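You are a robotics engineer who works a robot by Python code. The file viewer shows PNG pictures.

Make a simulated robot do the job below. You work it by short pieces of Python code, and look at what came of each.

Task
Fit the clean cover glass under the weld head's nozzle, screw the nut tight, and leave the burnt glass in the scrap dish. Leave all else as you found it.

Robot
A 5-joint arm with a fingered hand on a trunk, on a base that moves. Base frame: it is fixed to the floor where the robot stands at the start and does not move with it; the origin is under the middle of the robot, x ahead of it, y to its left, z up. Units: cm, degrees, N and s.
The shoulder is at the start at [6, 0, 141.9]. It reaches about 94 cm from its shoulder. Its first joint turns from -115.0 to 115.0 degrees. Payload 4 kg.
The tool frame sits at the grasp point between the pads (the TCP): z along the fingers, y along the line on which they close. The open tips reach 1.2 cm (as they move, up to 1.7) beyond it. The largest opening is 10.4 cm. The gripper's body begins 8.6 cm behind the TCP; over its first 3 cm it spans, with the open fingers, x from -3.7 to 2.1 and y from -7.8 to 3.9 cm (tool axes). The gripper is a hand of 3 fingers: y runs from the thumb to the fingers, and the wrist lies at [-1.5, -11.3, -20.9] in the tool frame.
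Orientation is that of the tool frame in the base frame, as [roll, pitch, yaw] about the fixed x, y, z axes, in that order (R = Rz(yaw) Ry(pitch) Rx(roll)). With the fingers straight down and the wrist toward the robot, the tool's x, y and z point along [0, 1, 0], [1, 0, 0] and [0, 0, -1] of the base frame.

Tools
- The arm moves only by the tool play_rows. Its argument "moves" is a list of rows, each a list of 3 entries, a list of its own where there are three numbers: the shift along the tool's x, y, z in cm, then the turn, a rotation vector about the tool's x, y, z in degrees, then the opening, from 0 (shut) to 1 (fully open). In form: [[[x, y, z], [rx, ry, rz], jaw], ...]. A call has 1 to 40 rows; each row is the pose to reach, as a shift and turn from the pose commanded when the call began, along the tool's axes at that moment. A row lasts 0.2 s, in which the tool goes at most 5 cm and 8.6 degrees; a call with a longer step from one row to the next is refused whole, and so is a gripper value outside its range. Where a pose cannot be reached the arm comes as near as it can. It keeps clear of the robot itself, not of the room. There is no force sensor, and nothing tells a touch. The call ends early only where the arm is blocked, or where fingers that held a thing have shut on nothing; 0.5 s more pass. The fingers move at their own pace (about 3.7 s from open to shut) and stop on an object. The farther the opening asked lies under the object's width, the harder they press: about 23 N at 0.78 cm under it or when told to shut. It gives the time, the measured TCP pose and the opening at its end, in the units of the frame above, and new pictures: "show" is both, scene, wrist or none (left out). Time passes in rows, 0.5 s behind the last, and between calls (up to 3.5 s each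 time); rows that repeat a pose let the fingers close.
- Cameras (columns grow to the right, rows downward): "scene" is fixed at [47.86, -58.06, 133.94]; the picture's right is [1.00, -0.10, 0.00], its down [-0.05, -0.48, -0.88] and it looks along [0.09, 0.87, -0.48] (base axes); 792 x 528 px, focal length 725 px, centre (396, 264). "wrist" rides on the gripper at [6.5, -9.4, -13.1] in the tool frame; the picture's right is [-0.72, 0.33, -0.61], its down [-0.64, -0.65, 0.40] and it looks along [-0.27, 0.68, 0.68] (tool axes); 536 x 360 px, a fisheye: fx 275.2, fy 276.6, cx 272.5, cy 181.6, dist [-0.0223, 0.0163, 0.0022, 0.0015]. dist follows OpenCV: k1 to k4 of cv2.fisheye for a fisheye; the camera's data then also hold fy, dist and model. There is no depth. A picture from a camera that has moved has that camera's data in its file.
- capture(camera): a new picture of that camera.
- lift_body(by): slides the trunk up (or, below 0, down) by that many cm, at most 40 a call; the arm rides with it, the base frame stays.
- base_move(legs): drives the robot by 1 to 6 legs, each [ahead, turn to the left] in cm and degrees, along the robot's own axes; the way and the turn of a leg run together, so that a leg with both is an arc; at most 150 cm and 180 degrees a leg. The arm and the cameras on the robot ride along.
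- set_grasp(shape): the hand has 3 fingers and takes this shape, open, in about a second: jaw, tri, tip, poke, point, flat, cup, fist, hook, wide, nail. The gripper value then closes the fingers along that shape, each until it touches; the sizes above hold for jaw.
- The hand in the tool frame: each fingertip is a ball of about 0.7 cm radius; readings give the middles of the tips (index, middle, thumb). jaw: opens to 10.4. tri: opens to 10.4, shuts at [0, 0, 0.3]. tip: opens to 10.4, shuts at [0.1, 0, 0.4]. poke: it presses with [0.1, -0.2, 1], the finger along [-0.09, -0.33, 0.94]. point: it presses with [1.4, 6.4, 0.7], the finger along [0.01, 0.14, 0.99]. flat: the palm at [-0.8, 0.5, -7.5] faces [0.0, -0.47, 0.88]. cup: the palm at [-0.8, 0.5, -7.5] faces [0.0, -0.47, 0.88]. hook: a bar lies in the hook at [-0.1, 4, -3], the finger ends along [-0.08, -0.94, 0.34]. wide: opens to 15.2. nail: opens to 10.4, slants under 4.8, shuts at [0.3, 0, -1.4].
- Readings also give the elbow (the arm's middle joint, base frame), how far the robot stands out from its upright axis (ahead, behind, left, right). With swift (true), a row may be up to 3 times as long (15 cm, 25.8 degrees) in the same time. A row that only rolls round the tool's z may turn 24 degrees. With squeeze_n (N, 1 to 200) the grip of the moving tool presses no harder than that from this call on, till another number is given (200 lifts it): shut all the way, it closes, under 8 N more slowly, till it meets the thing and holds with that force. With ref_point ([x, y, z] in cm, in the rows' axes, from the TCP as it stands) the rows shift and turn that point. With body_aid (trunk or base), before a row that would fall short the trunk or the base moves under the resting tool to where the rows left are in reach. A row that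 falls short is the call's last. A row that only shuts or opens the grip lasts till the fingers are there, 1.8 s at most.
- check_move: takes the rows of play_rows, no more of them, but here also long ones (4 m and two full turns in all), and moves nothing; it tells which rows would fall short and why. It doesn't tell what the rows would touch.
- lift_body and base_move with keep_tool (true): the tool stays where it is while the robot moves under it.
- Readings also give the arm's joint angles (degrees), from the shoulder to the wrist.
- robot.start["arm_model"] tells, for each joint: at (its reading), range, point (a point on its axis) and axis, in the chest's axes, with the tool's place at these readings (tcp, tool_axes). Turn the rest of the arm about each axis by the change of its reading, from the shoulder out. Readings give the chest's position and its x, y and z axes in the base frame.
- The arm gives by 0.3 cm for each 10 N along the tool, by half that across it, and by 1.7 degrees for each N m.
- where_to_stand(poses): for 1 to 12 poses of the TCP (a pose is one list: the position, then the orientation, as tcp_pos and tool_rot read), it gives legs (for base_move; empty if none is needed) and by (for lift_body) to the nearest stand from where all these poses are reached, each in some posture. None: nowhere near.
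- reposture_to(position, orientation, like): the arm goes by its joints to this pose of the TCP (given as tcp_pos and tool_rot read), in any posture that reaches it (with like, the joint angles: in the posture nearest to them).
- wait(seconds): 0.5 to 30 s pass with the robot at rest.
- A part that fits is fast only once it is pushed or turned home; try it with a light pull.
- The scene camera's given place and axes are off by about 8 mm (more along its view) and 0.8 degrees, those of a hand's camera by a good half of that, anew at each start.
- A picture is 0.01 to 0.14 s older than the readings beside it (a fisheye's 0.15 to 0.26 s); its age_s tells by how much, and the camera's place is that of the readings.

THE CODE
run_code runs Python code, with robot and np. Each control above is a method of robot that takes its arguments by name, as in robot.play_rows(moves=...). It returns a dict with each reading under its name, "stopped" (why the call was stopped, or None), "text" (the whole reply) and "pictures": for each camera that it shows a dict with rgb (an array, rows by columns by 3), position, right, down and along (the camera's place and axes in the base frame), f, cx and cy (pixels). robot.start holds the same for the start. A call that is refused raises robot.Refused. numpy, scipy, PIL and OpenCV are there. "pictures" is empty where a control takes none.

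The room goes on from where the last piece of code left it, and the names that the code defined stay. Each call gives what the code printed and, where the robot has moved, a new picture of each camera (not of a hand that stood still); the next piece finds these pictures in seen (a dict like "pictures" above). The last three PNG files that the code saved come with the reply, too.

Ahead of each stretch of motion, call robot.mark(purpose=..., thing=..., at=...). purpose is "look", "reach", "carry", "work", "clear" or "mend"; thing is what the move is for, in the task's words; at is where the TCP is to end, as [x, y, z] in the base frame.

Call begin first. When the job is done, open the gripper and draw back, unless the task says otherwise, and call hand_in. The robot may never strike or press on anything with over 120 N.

Request:
begin()

```text
The code runs in /workdir/runs/start0.
t: 0.0
tcp_pos: [30.99, -13.72, 95.5]
tool_rot: [151.8, -2.9, 56.5]
gripper_width: 10.35
shape: jaw
fingertips: [[0.6, 5.78, 0.27], [-1.16, 5.93, 0.54], [0.04, -5.92, 0.22]]
joint angles: [32.2, 96.6, 0.0, 133.3, 0.0, -115.2, 3.1]
elbow: [34.33, -17.68, 133.89]
trunk travel left (down, up): [-93.2, 5.8]
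robot x, y, heading: [0.07, 0.33, 0.1]
stands out: [42.6, 28.6, 32.6, 32.6]
chest position: [0.05, -0.02, 141.95]
chest axes: [[1.0, 0.0, 0.0], [0.0, 1.0, 0.0], [0.0, 0.0, 1.0]]
at 0 s; pictures: scene, wrist
```

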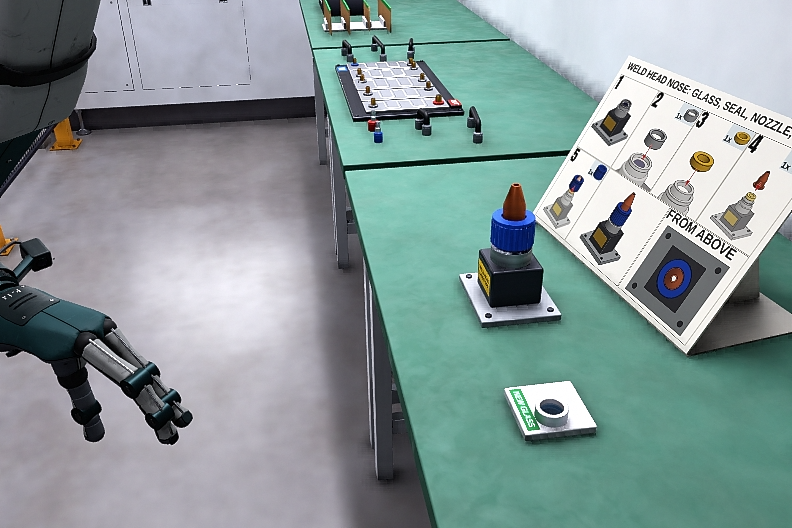

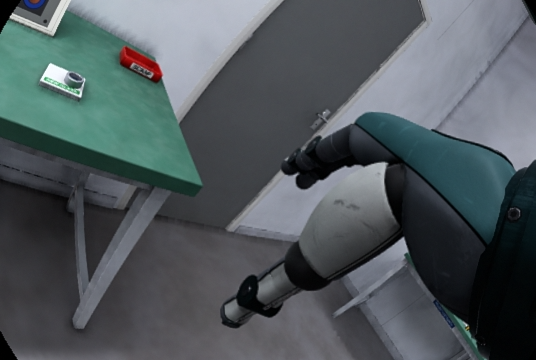

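```python
import json, cv2
from PIL import Image
S=robot.start
for k,v in S.items():
    if k!='pictures': print(k, v)
for c,p in S['pictures'].items():
    print(c,{k:(v if k!='rgb' else v.shape) for k,v in p.items()})
def crop(p,box,s,name):
    im=Image.fromarray(p['rgb'] if isinstance(p,dict) else p).crop(box)
    im=im.resize((int(im.width*s),int(im.height*s)),Image.BICUBIC); im.save(name)
crop(S['pictures']['scene'],(520,40,792,370),4,'a.png')
crop(S['pictures']['scene'],(440,170,620,460),4,'b.png')
crop(S['pictures']['wrist'],(0,0,220,200),5,'c.png')
```

```text
stopped None
text t: 0.0
tcp_pos: [30.99, -13.72, 95.5]
tool_rot: [151.8, -2.9, 56.5]
gripper_width: 10.35
shape: jaw
fingertips: [[0.6, 5.78, 0.27], [-1.16, 5.93, 0.54], [0.04, -5.92, 0.22]]
joint angles: [32.2, 96.6, 0.0, 133.3, 0.0, -115.2, 3.1]
elbow: [34.33, -17.68, 133.89]
trunk travel left (down, up): [-93.2, 5.8]
robot x, y, heading: [0.07, 0.33, 0.1]
stands out: [42.6, 28.6, 32.6, 32.6]
chest position: [0.05, -0.02, 141.95]
chest axes: [[1.0, 0.0, 0.0], [0.0, 1.0, 0.0], [0.0, 0.0, 1.0]]
t 0.0
tcp_pos [30.99, -13.72, 95.5]
tool_rot [151.8, -2.9, 56.5]
gripper_width 10.35
shape jaw
fingertips [[0.6, 5.78, 0.27], [-1.16, 5.93, 0.54], [0.04, -5.92, 0.22]]
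joint angles [32.2, 96.6, 0.0, 133.3, 0.0, -115.2, 3.1]
elbow [34.33, -17.68, 133.89]
trunk travel left (down, up) [-93.2, 5.8]
robot x, y, heading [0.07, 0.33, 0.1]
stands out [42.6, 28.6, 32.6, 32.6]
chest position [0.05, -0.02, 141.95]
chest axes [[1.0, 0.0, 0.0], [0.0, 1.0, 0.0], [0.0, 0.0, 1.0]]
arm_model {'at': [32.23, 96.61, 0.0, 133.31, 0.0, -115.17, 3.1], 'range': [[-112.0, 112.0], [-18.0, 155.0], [0.0, 0.0], [2.0, 147.0], [0.0, 0.0], [-115.0, 115.0], [-172.0, 172.0]], 'point': [[6.0, 0.0, -9.99], [6.0, 0.0, 0.01], [14.55, -5.4, -1.17], [34.15, -17.75, -7.61], [28.84, -14.41, -17.78], [13.23, -4.56, -33.3], [18.61, -7.95, -36.24]], 'axis': [[0.0, 0.0, -1.0], [0.5334, 0.8459, 0.0], [0.0, 0.0, 0.0], [0.5334, 0.8459, 0.0], [0.0, 0.0, 0.0], [0.5334, 0.8459, 0.0], [0.7682, -0.4844, -0.4187]], 'slides': [False, False, False, False, False, False, False], 'tcp': [31.0, -13.76, -46.29], 'tool_axes': [[0.5518, 0.8325, 0.0492], [0.7217, -0.5062, 0.4722], [0.418, -0.2251, -0.8801]]}
scene {'position': array([ 47.86, -58.06, 133.94]), 'right': array([ 0.9951, -0.0985,  0.    ]), 'down': array([-0.0477, -0.4818, -0.875 ]), 'along': array([ 0.0862,  0.8707, -0.4842]), 'f': 725.3, 'cx': 396.0, 'cy': 264.0, 'age_s': 0.089, 'rgb': (528, 792, 3)}
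wrist {'position': array([ 22.31,  -0.5 , 103.02]), 'right': array([-0.4182, -0.6259,  0.6583]), 'down': array([-0.6554, -0.2939, -0.6957]), 'along': array([ 0.629 , -0.7224, -0.2872]), 'f': 275.2, 'cx': 272.5, 'cy': 181.6, 'fy': 276.6, 'dist': array([-0.0223,  0.0163,  0.0022,  0.0015]), 'model': 'fisheye', 'age_s': 0.201, 'rgb': (360, 536, 3)}
at 0 s; pictures: a.png, b.png, c.png
```

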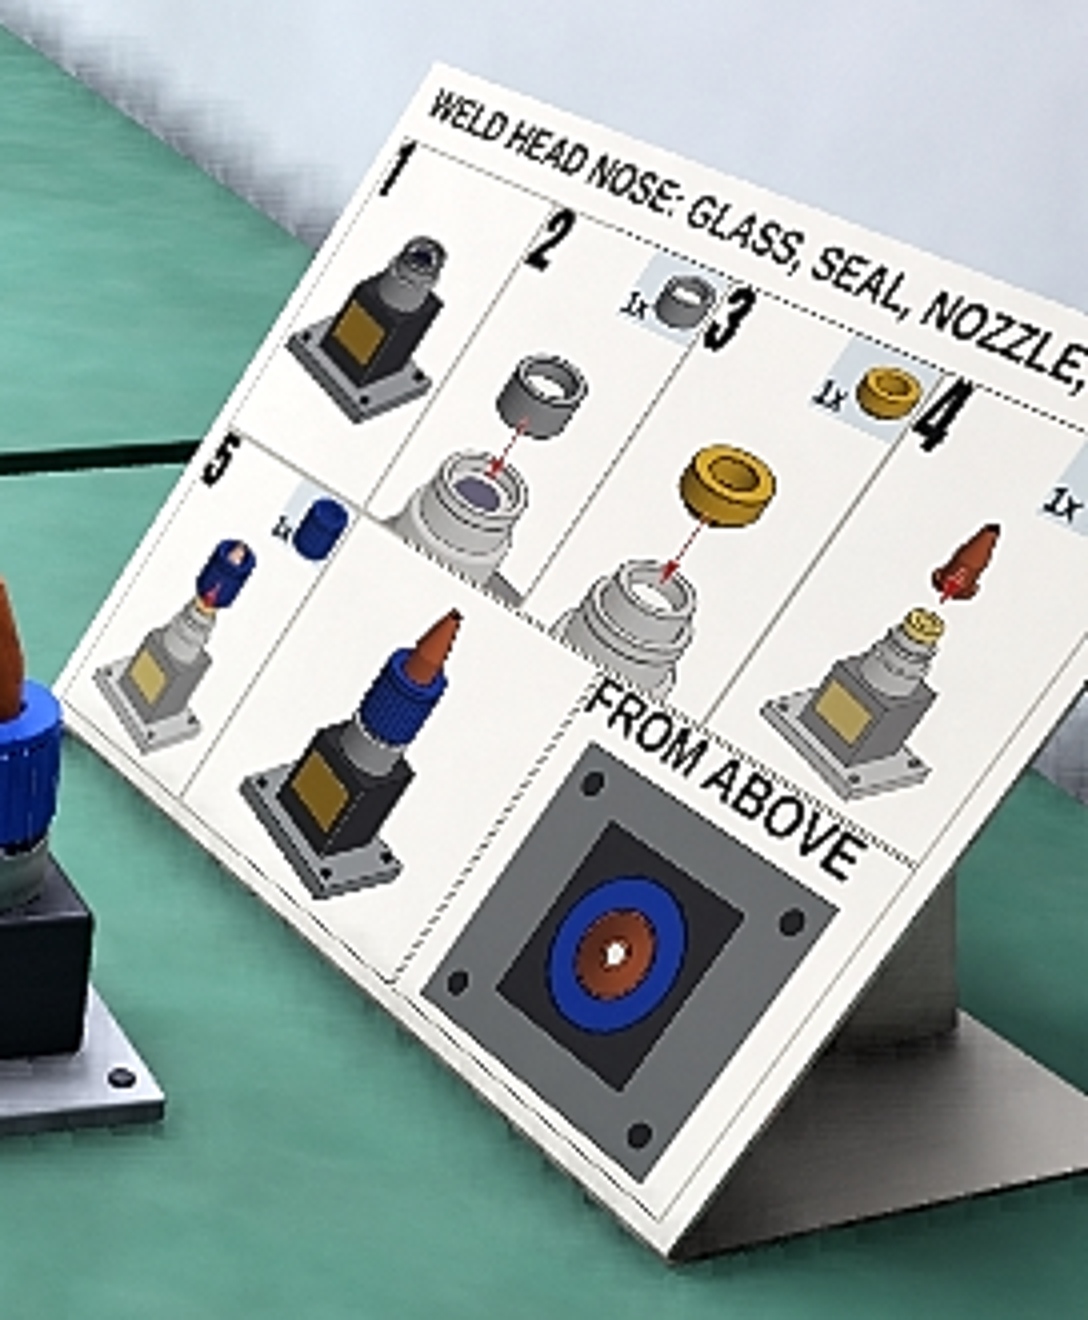

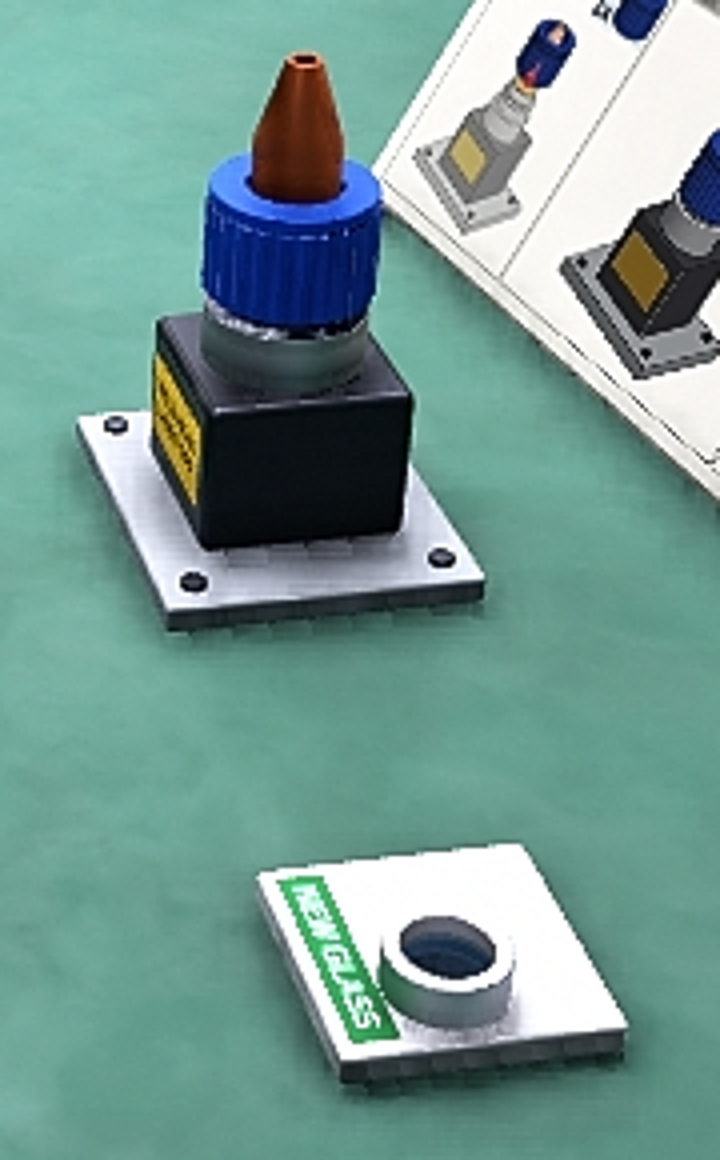

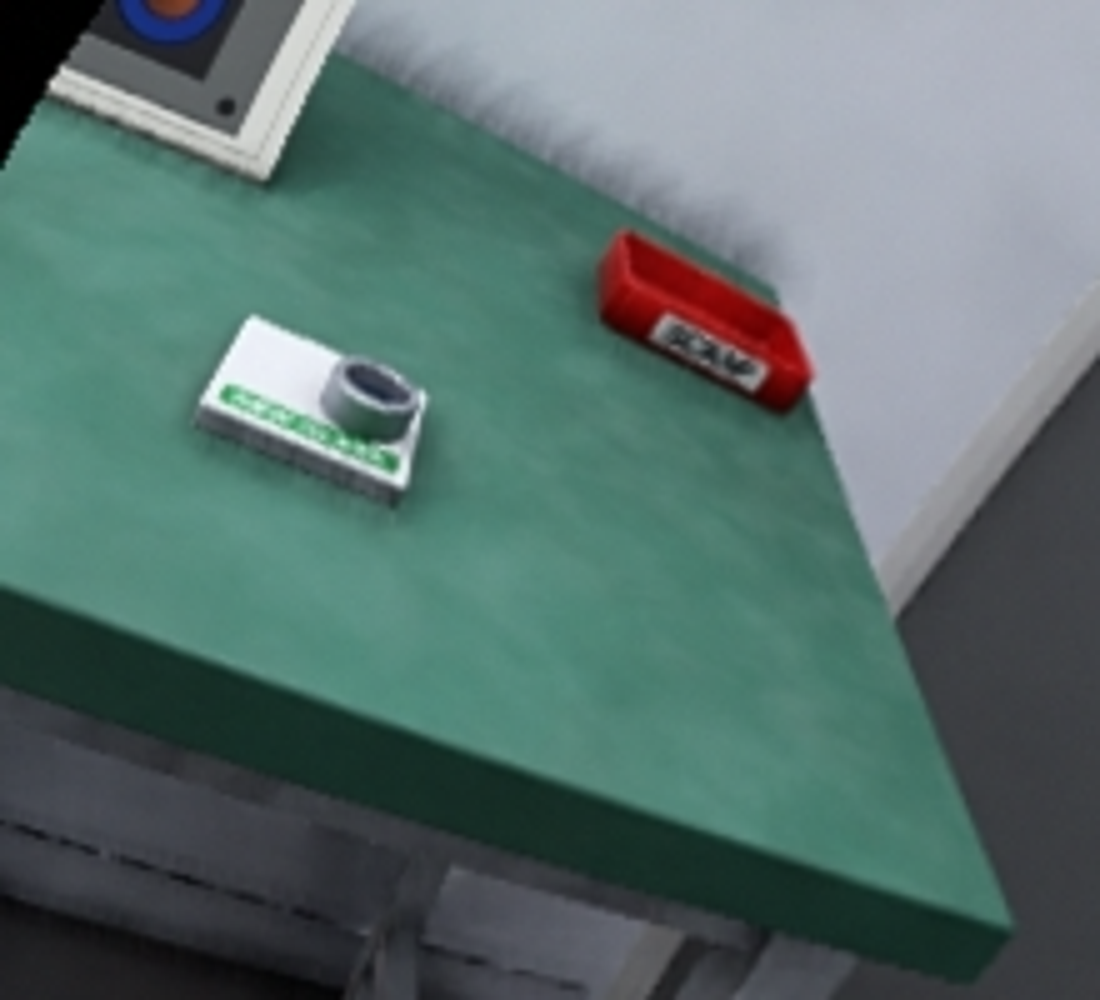

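```python
from scipy.spatial.transform import Rotation as Rot
from scipy.optimize import least_squares
np.set_printoptions(precision=3,suppress=True,linewidth=150)
def camR(p): 
    M=np.array([p['right'],p['down'],p['along']],float).T
    u,s,vt=np.linalg.svd(M); return u@vt
def ray(p,uv):
    u,v=uv
    if p.get('model')=='fisheye':
        x=(u-p['cx'])/p['f']; y=(v-p['cy'])/p['fy']; td=np.hypot(x,y); t=td; k=p['dist']
        for _ in range(30):
            t=t-(t*(1+k[0]*t**2+k[1]*t**4+k[2]*t**6+k[3]*t**8)-td)/(1+3*k[0]*t**2+5*k[1]*t**4+7*k[2]*t**6+9*k[3]*t**8)
        d=np.array([np.sin(t)*x/td,np.sin(t)*y/td,np.cos(t)])
    else:
        d=np.array([(u-p['cx'])/p['f'],(v-p['cy'])/p['f'],1.]); d/=np.linalg.norm(d)
    return np.array(p['position'],float),camR(p)@d
def proj(p,P):
    P=np.atleast_2d(P); c=(P-p['position'])@camR(p)
    if p.get('model')=='fisheye':
        r=np.hypot(c[:,0],c[:,1]); t=np.arctan2(r,c[:,2]); k=p['dist']
        td=t*(1+k[0]*t**2+k[1]*t**4+k[2]*t**6+k[3]*t**8)
        return np.c_[p['cx']+p['f']*td*c[:,0]/r,p['cy']+p['fy']*td*c[:,1]/r]
    return np.c_[p['cx']+p['f']*c[:,0]/c[:,2],p['cy']+p['f']*c[:,1]/c[:,2]]
def tri(rs):
    A=np.zeros((3,3));b=np.zeros(3)
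    for o,d in rs:
        M=np.eye(3)-np.outer(d,d);A+=M;b+=M@o
    P=np.linalg.solve(A,b)
    return P,[round(float(np.linalg.norm(np.cross(P-o,d))),2) for o,d in rs]
def onz(p,uv,z):
    o,d=ray(p,uv); return o+d*(z-o[2])/d[2]
sc0=S['pictures']['scene']; w0=S['pictures']['wrist']
for a,b in [((504.5,388.7),(39.4,80.4)),((570.7,380.7),(50.4,63.2)),((596.7,426.7),(85.4,78.4)),((525,435.7),(81,97.8)),((687,354),(53.4,36))]:
    print(tri([ray(sc0,a),ray(w0,b)]))
crop(sc0,(0,220,220,470),4,'a.png')
crop(w0,(200,90,536,360),3,'b.png')
```

```text
(array([66.484,  5.48 , 81.612]), [0.14, 0.14])
(array([74.267,  5.811, 81.847]), [0.18, 0.18])
(array([74.603, -1.997, 81.956]), [0.09, 0.09])
(array([66.749, -2.541, 81.807]), [0.16, 0.16])
(array([90.163,  9.96 , 81.51 ]), [0.13, 0.13])
at 0 s; pictures: a.png, b.png
```

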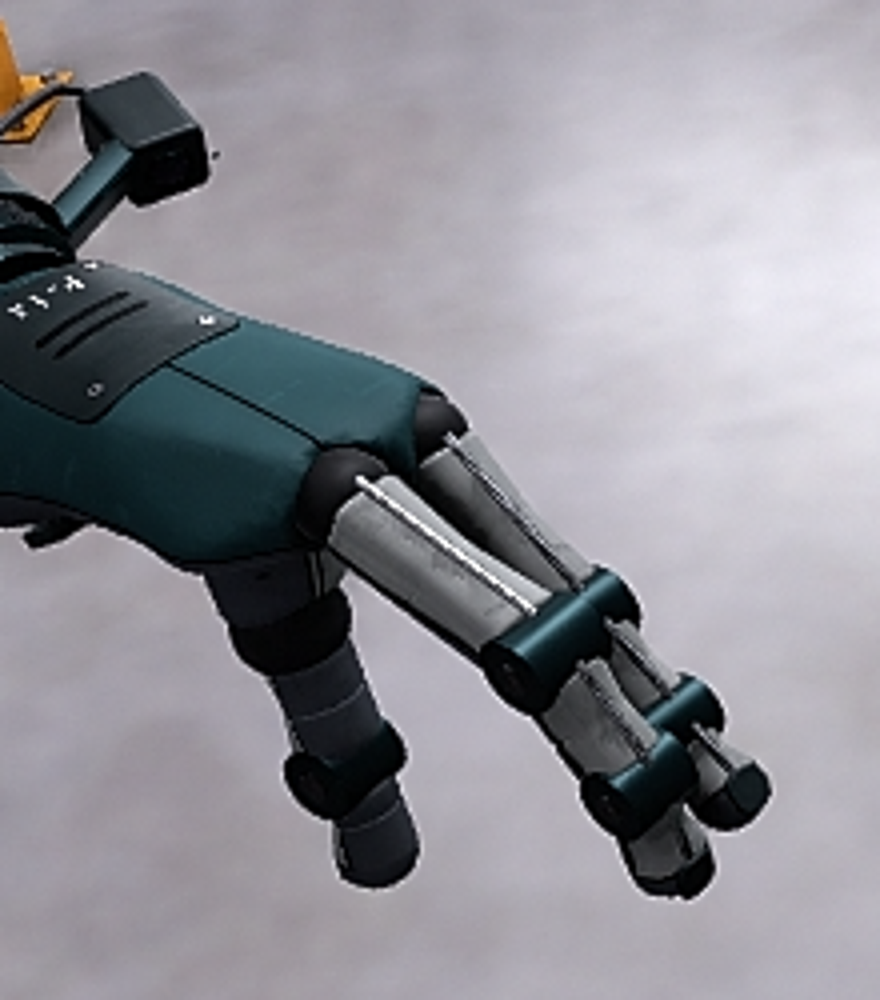

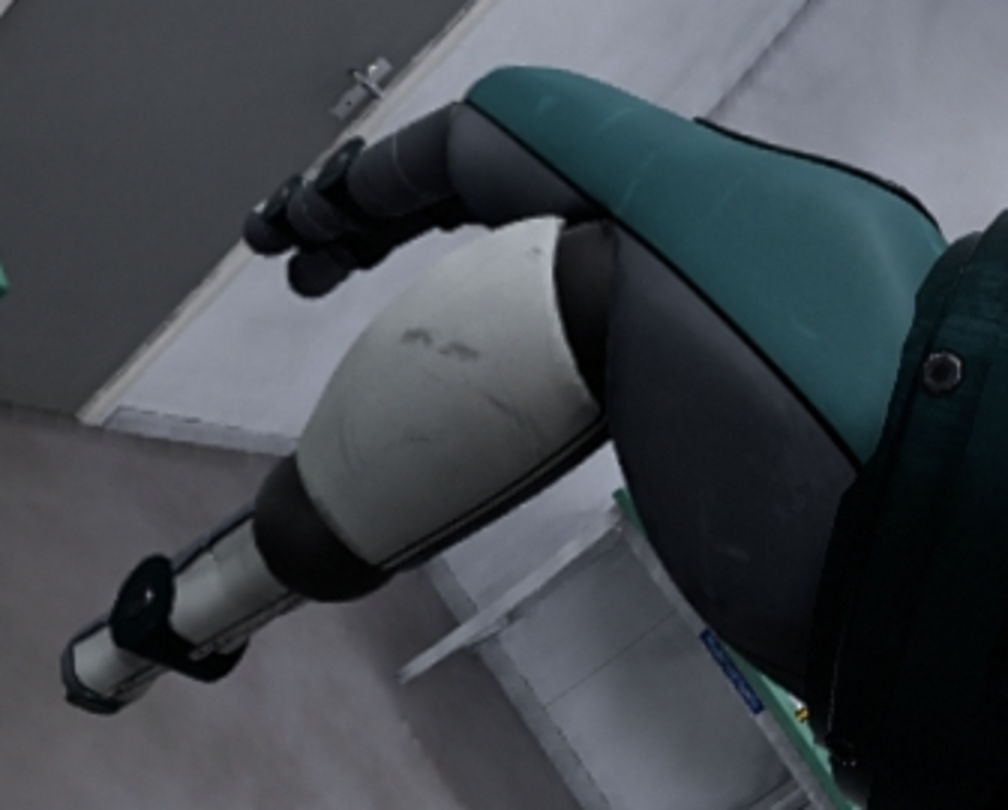

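```python
def grid(p,box,s,name,step=10,pts=None):
    from PIL import ImageDraw
    im=Image.fromarray(p['rgb']).crop(box); im=im.resize((int(im.width*s),int(im.height*s)),Image.BICUBIC)
    d=ImageDraw.Draw(im)
    for u in range((box[0]//step+1)*step,box[2],step):
        x=(u+.5-box[0])*s; d.line([(x,0),(x,8)],fill=(255,255,0)); d.text((x+2,8),str(u),fill=(255,255,0))
    for v in range((box[1]//step+1)*step,box[3],step):
        y=(v+.5-box[1])*s; d.line([(0,y),(8,y)],fill=(255,255,0)); d.text((10,y-5),str(v),fill=(255,255,0))
    if pts is not None:
        for u,v in pts:
            x=(u+.5-box[0])*s;y=(v+.5-box[1])*s; d.ellipse([x-1,y-1,x+1,y+1],fill=(255,0,255))
    im.save(name)
def b(x,y): return (440+x/4-.5,170+y/4-.5)
zt=81.0
pl=[onz(sc0,b(*q),81.8) for q in [(77,416),(168,613),(484,580)]]
print(pl,(pl[0]+pl[2])/2)
C=(pl[0]+pl[2])/2
def onaxis(p,uv,C):
    return tri([ray(p,uv),(np.array([C[0],C[1],0.]),np.array([0,0,1.]))])
for n,q in dict(tip=(305,60),nuttop=(295,186),nutbot=(288,292),neckbot=(285,358)).items(): print(n,onaxis(sc0,b(*q),C))
d=(np.r_[C[:2],92]-sc0['position'])@sc0['along']; print('nut dia',178/4*d/725.3,'nozzle',90/4*d/725.3)
print('table edge',[onz(sc0,q,zt) for q in [(345,171),(437,527),(580,152)]])
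print('corner',onz(w0,(202,185.5),zt),onz(w0,(0,116),zt),onz(w0,(155,58),zt))
print('dish',onz(w0,(120.5,64),zt),onz(w0,(158,83),zt))
print('glass',onz(sc0,b(447,952),83.4),onz(w0,(74.6,76),83.4), 135/4*((np.array([70,0,83])-sc0['position'])@sc0['along'])/725.3)
print('card',onz(sc0,(535,214),zt),onz(sc0,(687,354),zt))
grid(sc0,(470,175,560,290),9,'a.png')
grid(sc0,(495,370,605,450),9,'b.png')
crop(sc0,(600,100,760,220),7,'c.png')
```

```text
[array([65.919, 31.977, 81.8  ]), array([66.614, 18.976, 81.8  ]), array([77.376, 19.881, 81.8  ])] [71.647 25.929 81.8  ]
tip (array([71.595, 25.944, 97.984]), [0.05, 0.05])
nuttop (array([71.608, 25.94 , 93.552]), [0.04, 0.04])
nutbot (array([71.642, 25.931, 89.665]), [0.01, 0.01])
neckbot (array([71.685, 25.918, 87.172]), [0.04, 0.04])
nut dia 5.858504989129835 nozzle 2.962165443942052
table edge [array([51.039, 75.637, 81.   ]), array([ 56.127, -12.453,  81.   ]), array([100.338,  81.49 ,  81.   ])]
corner [ 56.474 -26.852  81.   ] [54.126  7.336 81.   ] [124.756 -23.182  81.   ]
dish [96.626 -9.541 81.   ] [ 97.912 -22.297  81.   ]
glass [70.141 -0.06  83.4  ] [69.688  0.102 83.4  ] 3.5888845408796364
card [82.857 52.484 81.   ] [90.689 10.836 81.   ]
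at 0 s; pictures: a.png, b.png, c.png
```

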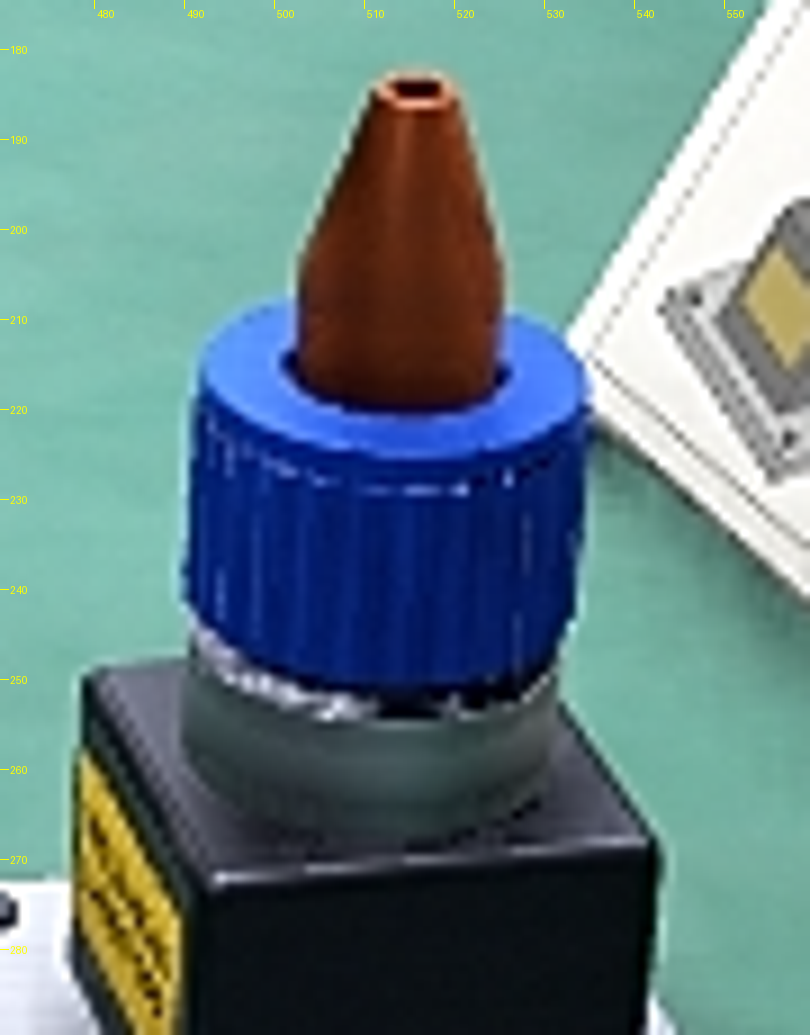

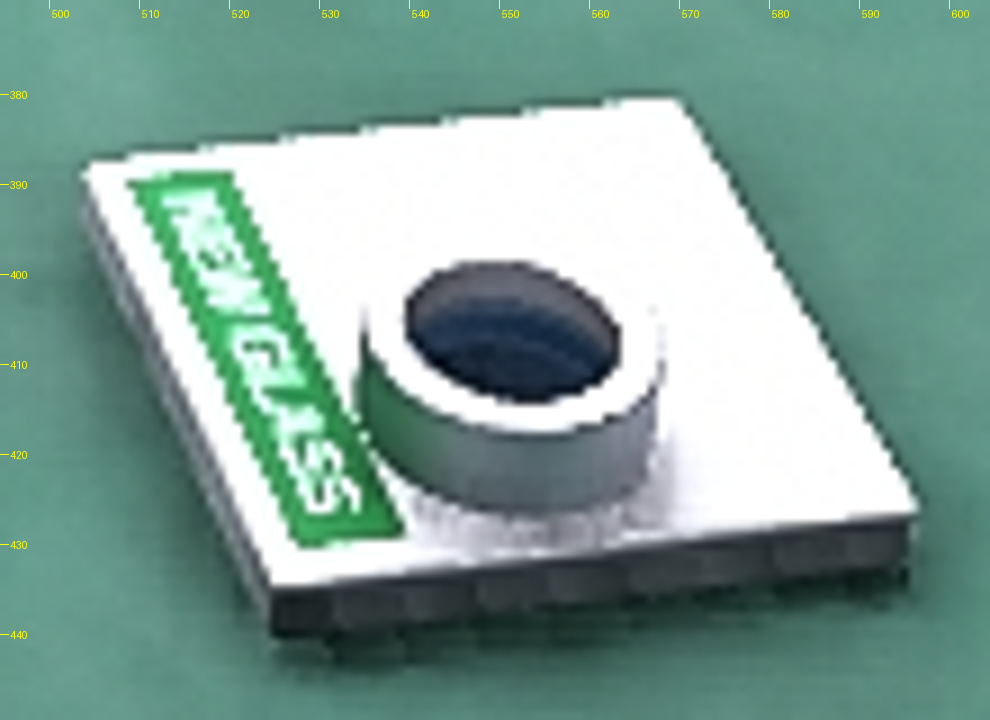

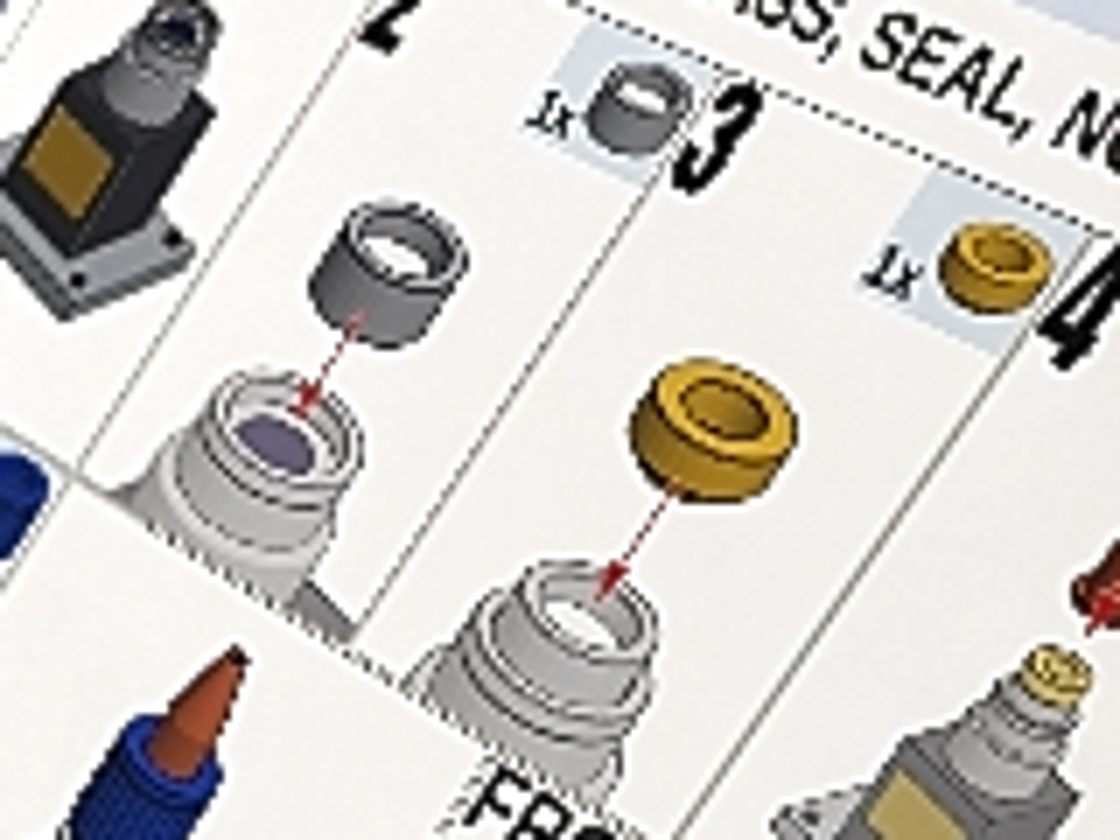

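```python
AM=S['arm_model']; TA=np.array(AM['tool_axes']).T; u,s,vt=np.linalg.svd(TA); TA=u@vt
Wt=TA.T@(np.array(AM['point'][5])-AM['tcp']); At=TA.T@np.array(AM['axis'][6]); print(Wt,At)
def Rm(rpy): return Rot.from_euler('xyz',rpy,degrees=True).as_matrix()
def rpy(R): return Rot.from_matrix(R).as_euler('xyz',degrees=True)
print(rpy(TA))
def fk(q):
    p=np.array(AM['tcp'],float);R=TA.copy()
    for i in [6,5,3,1,0]:
        ax=np.array(AM['axis'][i]);ax/=np.linalg.norm(ax);pt=np.array(AM['point'][i])
        M=Rot.from_rotvec(ax*np.radians(q[i]-AM['at'][i])).as_matrix()
        p=pt+M@(p-pt);R=M@R
    return p,R
def Rdown(P,sh):
    d=np.array(P[:2])-sh[:2]; al=np.arctan2(d[1],d[0])-np.arcsin(-Wt[0]/np.linalg.norm(d))
    c,s=np.cos(al),np.sin(al)
    return np.array([[-s,c,0],[c,s,0],[0,0,-1.]]).T
def ik(P,R,chest,q0=(0,70,90,-30,0)):
    def f(x):
        p,r=fk([x[0],x[1],0,x[2],0,x[3],x[4]])
        return np.r_[p+chest-P,20*Rot.from_matrix(r@R.T).as_rotvec()]
    r=least_squares(f,q0,bounds=([-112,-18,2,-115,-172],[112,155,147,115,172]))
    return r.x,np.linalg.norm(r.fun)
pts=[(71.6,25.9,92),(71.6,25.9,104),(70,0,82.6),(61,14,82),(102,-15,83),(102,-15,90)]
for fw,dz in [(20,-20),(22,-20),(22,-24)]:
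    ch=np.array([fw,0,141.95+dz]); print(fw,dz)
    for P in pts: print(P,ik(np.array(P),Rdown(P,ch+[6,0,0]),ch))
ch=np.array([21,0,122.])
r=robot.where_to_stand(poses=[list(P)+list(map(float,rpy(Rdown(P,ch+[6,0,0])))) for P in pts]); print(r['text'])
for z in (83.5,84,84.5,85): print(z,[onz(w0,(x/5-.5,y/5-.5),z) for x,y in [(598,268),(622,231),(790,318),(812,380)]])
```

```text
[ -1.508 -11.347 -20.931] [0.    0.602 0.799]
[151.786  -2.818  56.463]
20 -20
(71.6, 25.9, 92) (array([-27.954,  41.489, 118.235, -16.727,  -0.003]), np.float64(0.0003042227586304599))
(71.6, 25.9, 104) (array([-27.954,  24.005, 120.022,  -1.031,  -0.003]), np.float64(0.00030422275862877724))
(70, 0, 82.6) (array([  1.958,  53.659, 127.401, -38.063,  -0.003]), np.float64(0.0002616195374727242))
(61, 14, 82) (array([-19.515,  54.91 , 136.89 , -48.803,  -0.003]), np.float64(0.000218679821952697))
(102, -15, 83) (array([12.275, 87.73 , 34.289, 20.978, -0.004]), np.float64(0.00037836790809143923))
(102, -15, 90) (array([12.275, 76.588, 44.764, 21.644, -0.004]), np.float64(0.00037836790809395263))
22 -20
(71.6, 25.9, 92) (array([-29.014,  40.19 , 121.671, -18.865,  -0.003]), np.float64(0.00029656506509957253))
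(71.6, 25.9, 104) (array([-29.014,  21.974, 123.495,  -2.473,  -0.003]), np.float64(0.00029656506509855176))
(70, 0, 82.6) (array([  2.051,  53.437, 130.737, -41.178,  -0.003]), np.float64(0.0002492500251548547))
(61, 14, 82) (array([-20.584,  55.404, 139.623, -52.031,  -0.003]), np.float64(0.0002035697258681505))
(102, -15, 83) (array([12.598, 81.681, 46.98 , 14.335, -0.004]), np.float64(0.00037426477436716416))
(102, -15, 90) (array([12.598, 71.799, 54.67 , 16.527, -0.004]), np.float64(0.00037426477436959245))
22 -24
(71.6, 25.9, 92) (array([-29.014,  33.798, 123.08 , -13.882,  -0.003]), np.float64(0.000296565065096664))
(71.6, 25.9, 104) (array([-29.014,  16.779, 122.495,   3.723,  -0.003]), np.float64(0.0002965650651025446))
(70, 0, 82.6) (array([  2.051,  45.679, 134.317, -37.   ,  -0.003]), np.float64(0.00024925002515849976))
(61, 14, 82) (array([-20.584,  46.769, 143.772, -47.545,  -0.003]), np.float64(0.0002035697258680131))
(102, -15, 83) (array([12.598, 75.761, 51.975, 15.261, -0.004]), np.float64(0.000374264774369701))
(102, -15, 90) (array([12.598, 67.033, 57.135, 18.829, -0.004]), np.float64(0.0003742647743680103))
legs: [[22.5, 0.0]]
by: -20.0
83.5 [array([96.257, -7.537, 83.5  ]), array([106.218,  -8.526,  83.5  ]), array([108.499, -21.272,  83.5  ]), array([ 97.793, -21.941,  83.5  ])]
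84 [array([94.362, -7.356, 84.   ]), array([104.068,  -8.321,  84.   ]), array([106.291, -20.739,  84.   ]), array([ 95.86 , -21.392,  84.   ])]
84.5 [array([92.468, -7.176, 84.5  ]), array([101.919,  -8.115,  84.5  ]), array([104.083, -20.207,  84.5  ]), array([ 93.926, -20.842,  84.5  ])]
85 [array([90.574, -6.996, 85.   ]), array([99.77 , -7.909, 85.   ]), array([101.876, -19.675,  85.   ]), array([ 91.993, -20.293,  85.   ])]
at 0 s; pictures: scene, wrist
```

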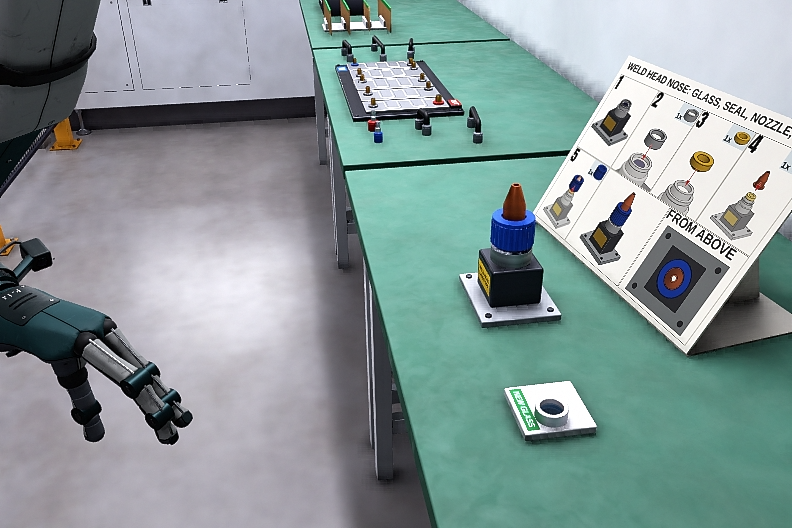

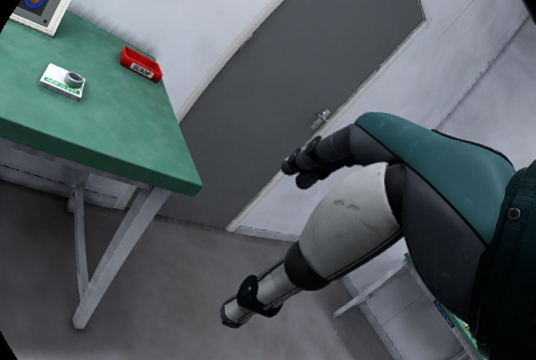

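```python
LOG=[]
def rd(r):
    return {k:r[k] for k in ('t','tcp_pos','tool_rot','gripper_width','fingertips','joint angles','chest position','chest axes','stopped') if k in r}
def snap(r,name):
    e=rd(r); e['name']=name
    for c in ('scene','wrist'):
        e[c]=r['pictures'][c] if name=='start' else robot.capture(camera=c)['pictures'][c]
    LOG.append(e); return e
snap(S,'start')
robot.mark(purpose='reach',thing='nut',at=[51.5,-13.7,95.5])
r=robot.base_move(legs=[[20.5,0]]); print(r['text']); e=snap(r,'driven')
print(robot.capture(camera='wrist')['text'])
```

```text
t: 1.9
tcp_pos: [51.62, -13.9, 95.47]
tool_rot: [151.8, -2.8, 56.5]
gripper_width: 10.35
shape: jaw
fingertips: [[0.6, 5.78, 0.27], [-1.16, 5.93, 0.54], [0.04, -5.92, 0.22]]
joint angles: [32.2, 96.6, 0.0, 133.3, 0.0, -115.2, 3.1]
elbow: [54.81, -17.4, 134.45]
trunk travel left (down, up): [-93.2, 5.8]
robot x, y, heading: [20.81, -0.2, -0.2]
stands out: [42.7, 28.6, 32.6, 32.6]
chest position: [20.62, 0.04, 141.87]
chest axes: [[1.0, -0.0015, -0.001], [0.0015, 1.0, 0.0], [0.001, 0.0, 1.0]]
taken
at 2 s; pictures: scene, wrist
```

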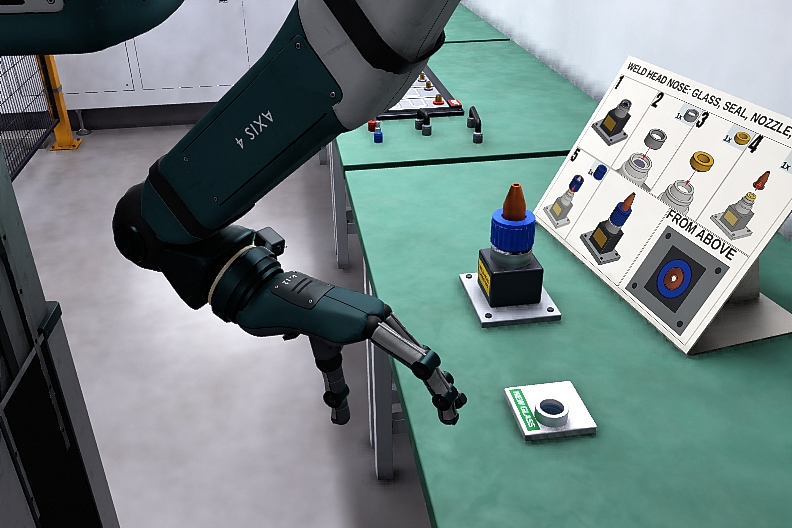

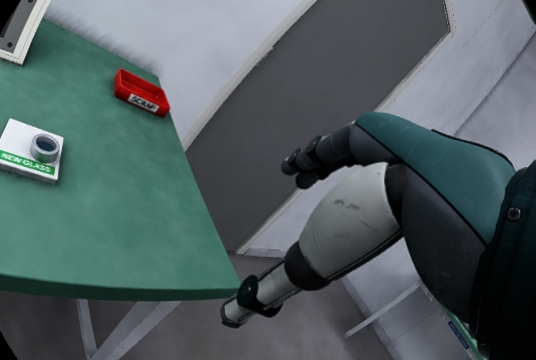

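```python
SH=np.array([26.65,0.0])
R0=np.array([[0,1,0],[1,0,0],[0,0,-1.]]).T
At=At/np.linalg.norm(At)
def rv(ax,deg): return Rot.from_rotvec(np.array(ax,float)*np.radians(deg)).as_matrix()
def poseR(P,tilt=0,roll=0):
    M=rv([0,1,0],-tilt)@R0@rv(At,roll)
    off=-(M@Wt)[1]; d=np.array(P[:2])-SH
    al=np.arctan2(d[1],d[0])-np.arcsin(off/np.linalg.norm(d))
    return rv([0,0,1],np.degrees(al))@M
def params(P,R):
    r=least_squares(lambda x:Rot.from_matrix(poseR(P,*x)@R.T).as_rotvec()*57.3,[0,0]); return r.x,np.linalg.norm(r.fun)
P=np.array(AM['tcp'])+[20.65,0,141.9]; print(P,params(P,TA))
CMD=dict(P=P,R=poseR(P,*params(P,TA)[0]),jaw=1.0)
def rows_of(poses):
    return [[[float(x) for x in CMD['R'].T@(P-CMD['P'])],[float(x) for x in Rot.from_matrix(CMD['R'].T@R).as_rotvec(degrees=True)],float(np.clip(j,0,1))] for P,R,j in poses]
def play(poses,name=None,**kw):
    r=robot.play_rows(moves=rows_of(poses),**kw)
    P,R,j=poses[-1]; CMD.update(P=np.array(P,float),R=R,jaw=j)
    er=Rot.from_matrix(Rm(r['tool_rot'])@R.T).as_rotvec(degrees=True)
    print(name,'t',r['t'],'tcp',r['tcp_pos'],'dP',np.array(r['tcp_pos'])-P,'dR',er,'w',r['gripper_width'],'tips',r['fingertips'],'q',r['joint angles'],'chest',r['chest position'],'stop',r['stopped'])
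    if r['stopped']: print(r['text'])
    if name: snap(r,name)
    return r
def seg(a,P,tilt=0,roll=0,jaw=None,v=3.0,w=6.0,n=None,ease=True):
    Pa,Ra,ja=a; (t0,r0),_=params(Pa,Ra); P=np.array(P,float); jaw=ja if jaw is None else jaw
    ang=np.degrees(Rot.from_matrix(poseR(P,tilt,roll)@Ra.T).magnitude())
    k=1.3 if ease else 1
    if n is None: n=int(max(1,np.ceil(k*np.linalg.norm(P-Pa)/v),np.ceil(k*ang/w)))
    out=[]
    for i in range(1,n+1):
        s=i/n
        if ease: s=.5*s+.5*(1-np.cos(np.pi*s))/2
        Q=Pa+(P-Pa)*s; out.append((Q,poseR(Q,t0+(tilt-t0)*s,r0+(roll-r0)*s),ja+(jaw-ja)*i/n))
    return out
def cur(): return (CMD['P'].copy(),CMD['R'].copy(),CMD['jaw'])
ps=seg(cur(),(59,2,100),tilt=14,roll=1.5)
c=robot.check_move(moves=rows_of(ps)); print(c['text'])
```

```text
[ 51.65 -13.76  95.61] (array([28.246,  3.103]), np.float64(0.000982080292397278))
every row is in reach
fingertips at the last pose, as now bent (base frame): [[64.6, 2.5, 101.1], [64.7, 0.8, 101.0], [53.2, 2.0, 98.3]]
at 2 s; pictures: scene, wrist
```

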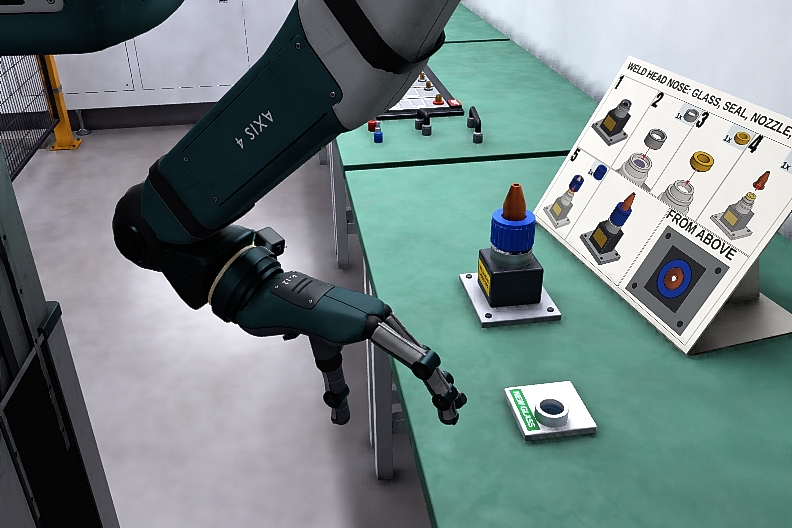

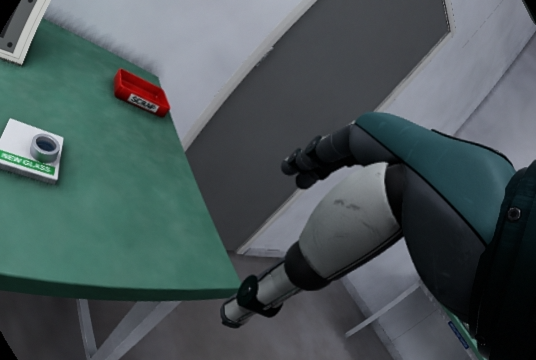

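```python
robot.mark(purpose='reach',thing='nut',at=[66,17,103])
r=play(ps,'way1')
ps=seg(cur(),(66,17,103),tilt=4,roll=0)
r=play(ps,'way2')
crop(LOG[-2]['wrist'],(0,0,536,360),2.5,'a.png');crop(LOG[-1]['wrist'],(0,0,536,360),2.5,'b.png');crop(LOG[-2]['scene'],(0,0,792,528),1.5,'c.png')
```

```text
way1 t 3.9 tcp [58.87, 1.92, 99.98] dP [-0.13 -0.08 -0.02] dR [ 0.035  0.19  -0.061] w 10.35 tips [[0.6, 5.78, 0.27], [-1.16, 5.93, 0.54], [0.04, -5.92, 0.22]] q [-0.7, 72.1, 0.0, 142.7, 0.0, -85.7, 1.5] chest [20.62, -0.04, 141.65] stop None
way2 t 6.0 tcp [65.84, 16.94, 102.9] dP [-0.16 -0.06 -0.1 ] dR [-0.093 -0.036 -0.05 ] w 10.35 tips [[0.6, 5.78, 0.27], [-1.16, 5.93, 0.54], [0.04, -5.92, 0.22]] q [-21.4, 54.1, 0.0, 131.3, 0.0, -46.5, -0.1] chest [20.63, -0.07, 141.65] stop None
at 6 s; pictures: scene, wrist, a.png, b.png, c.png
```

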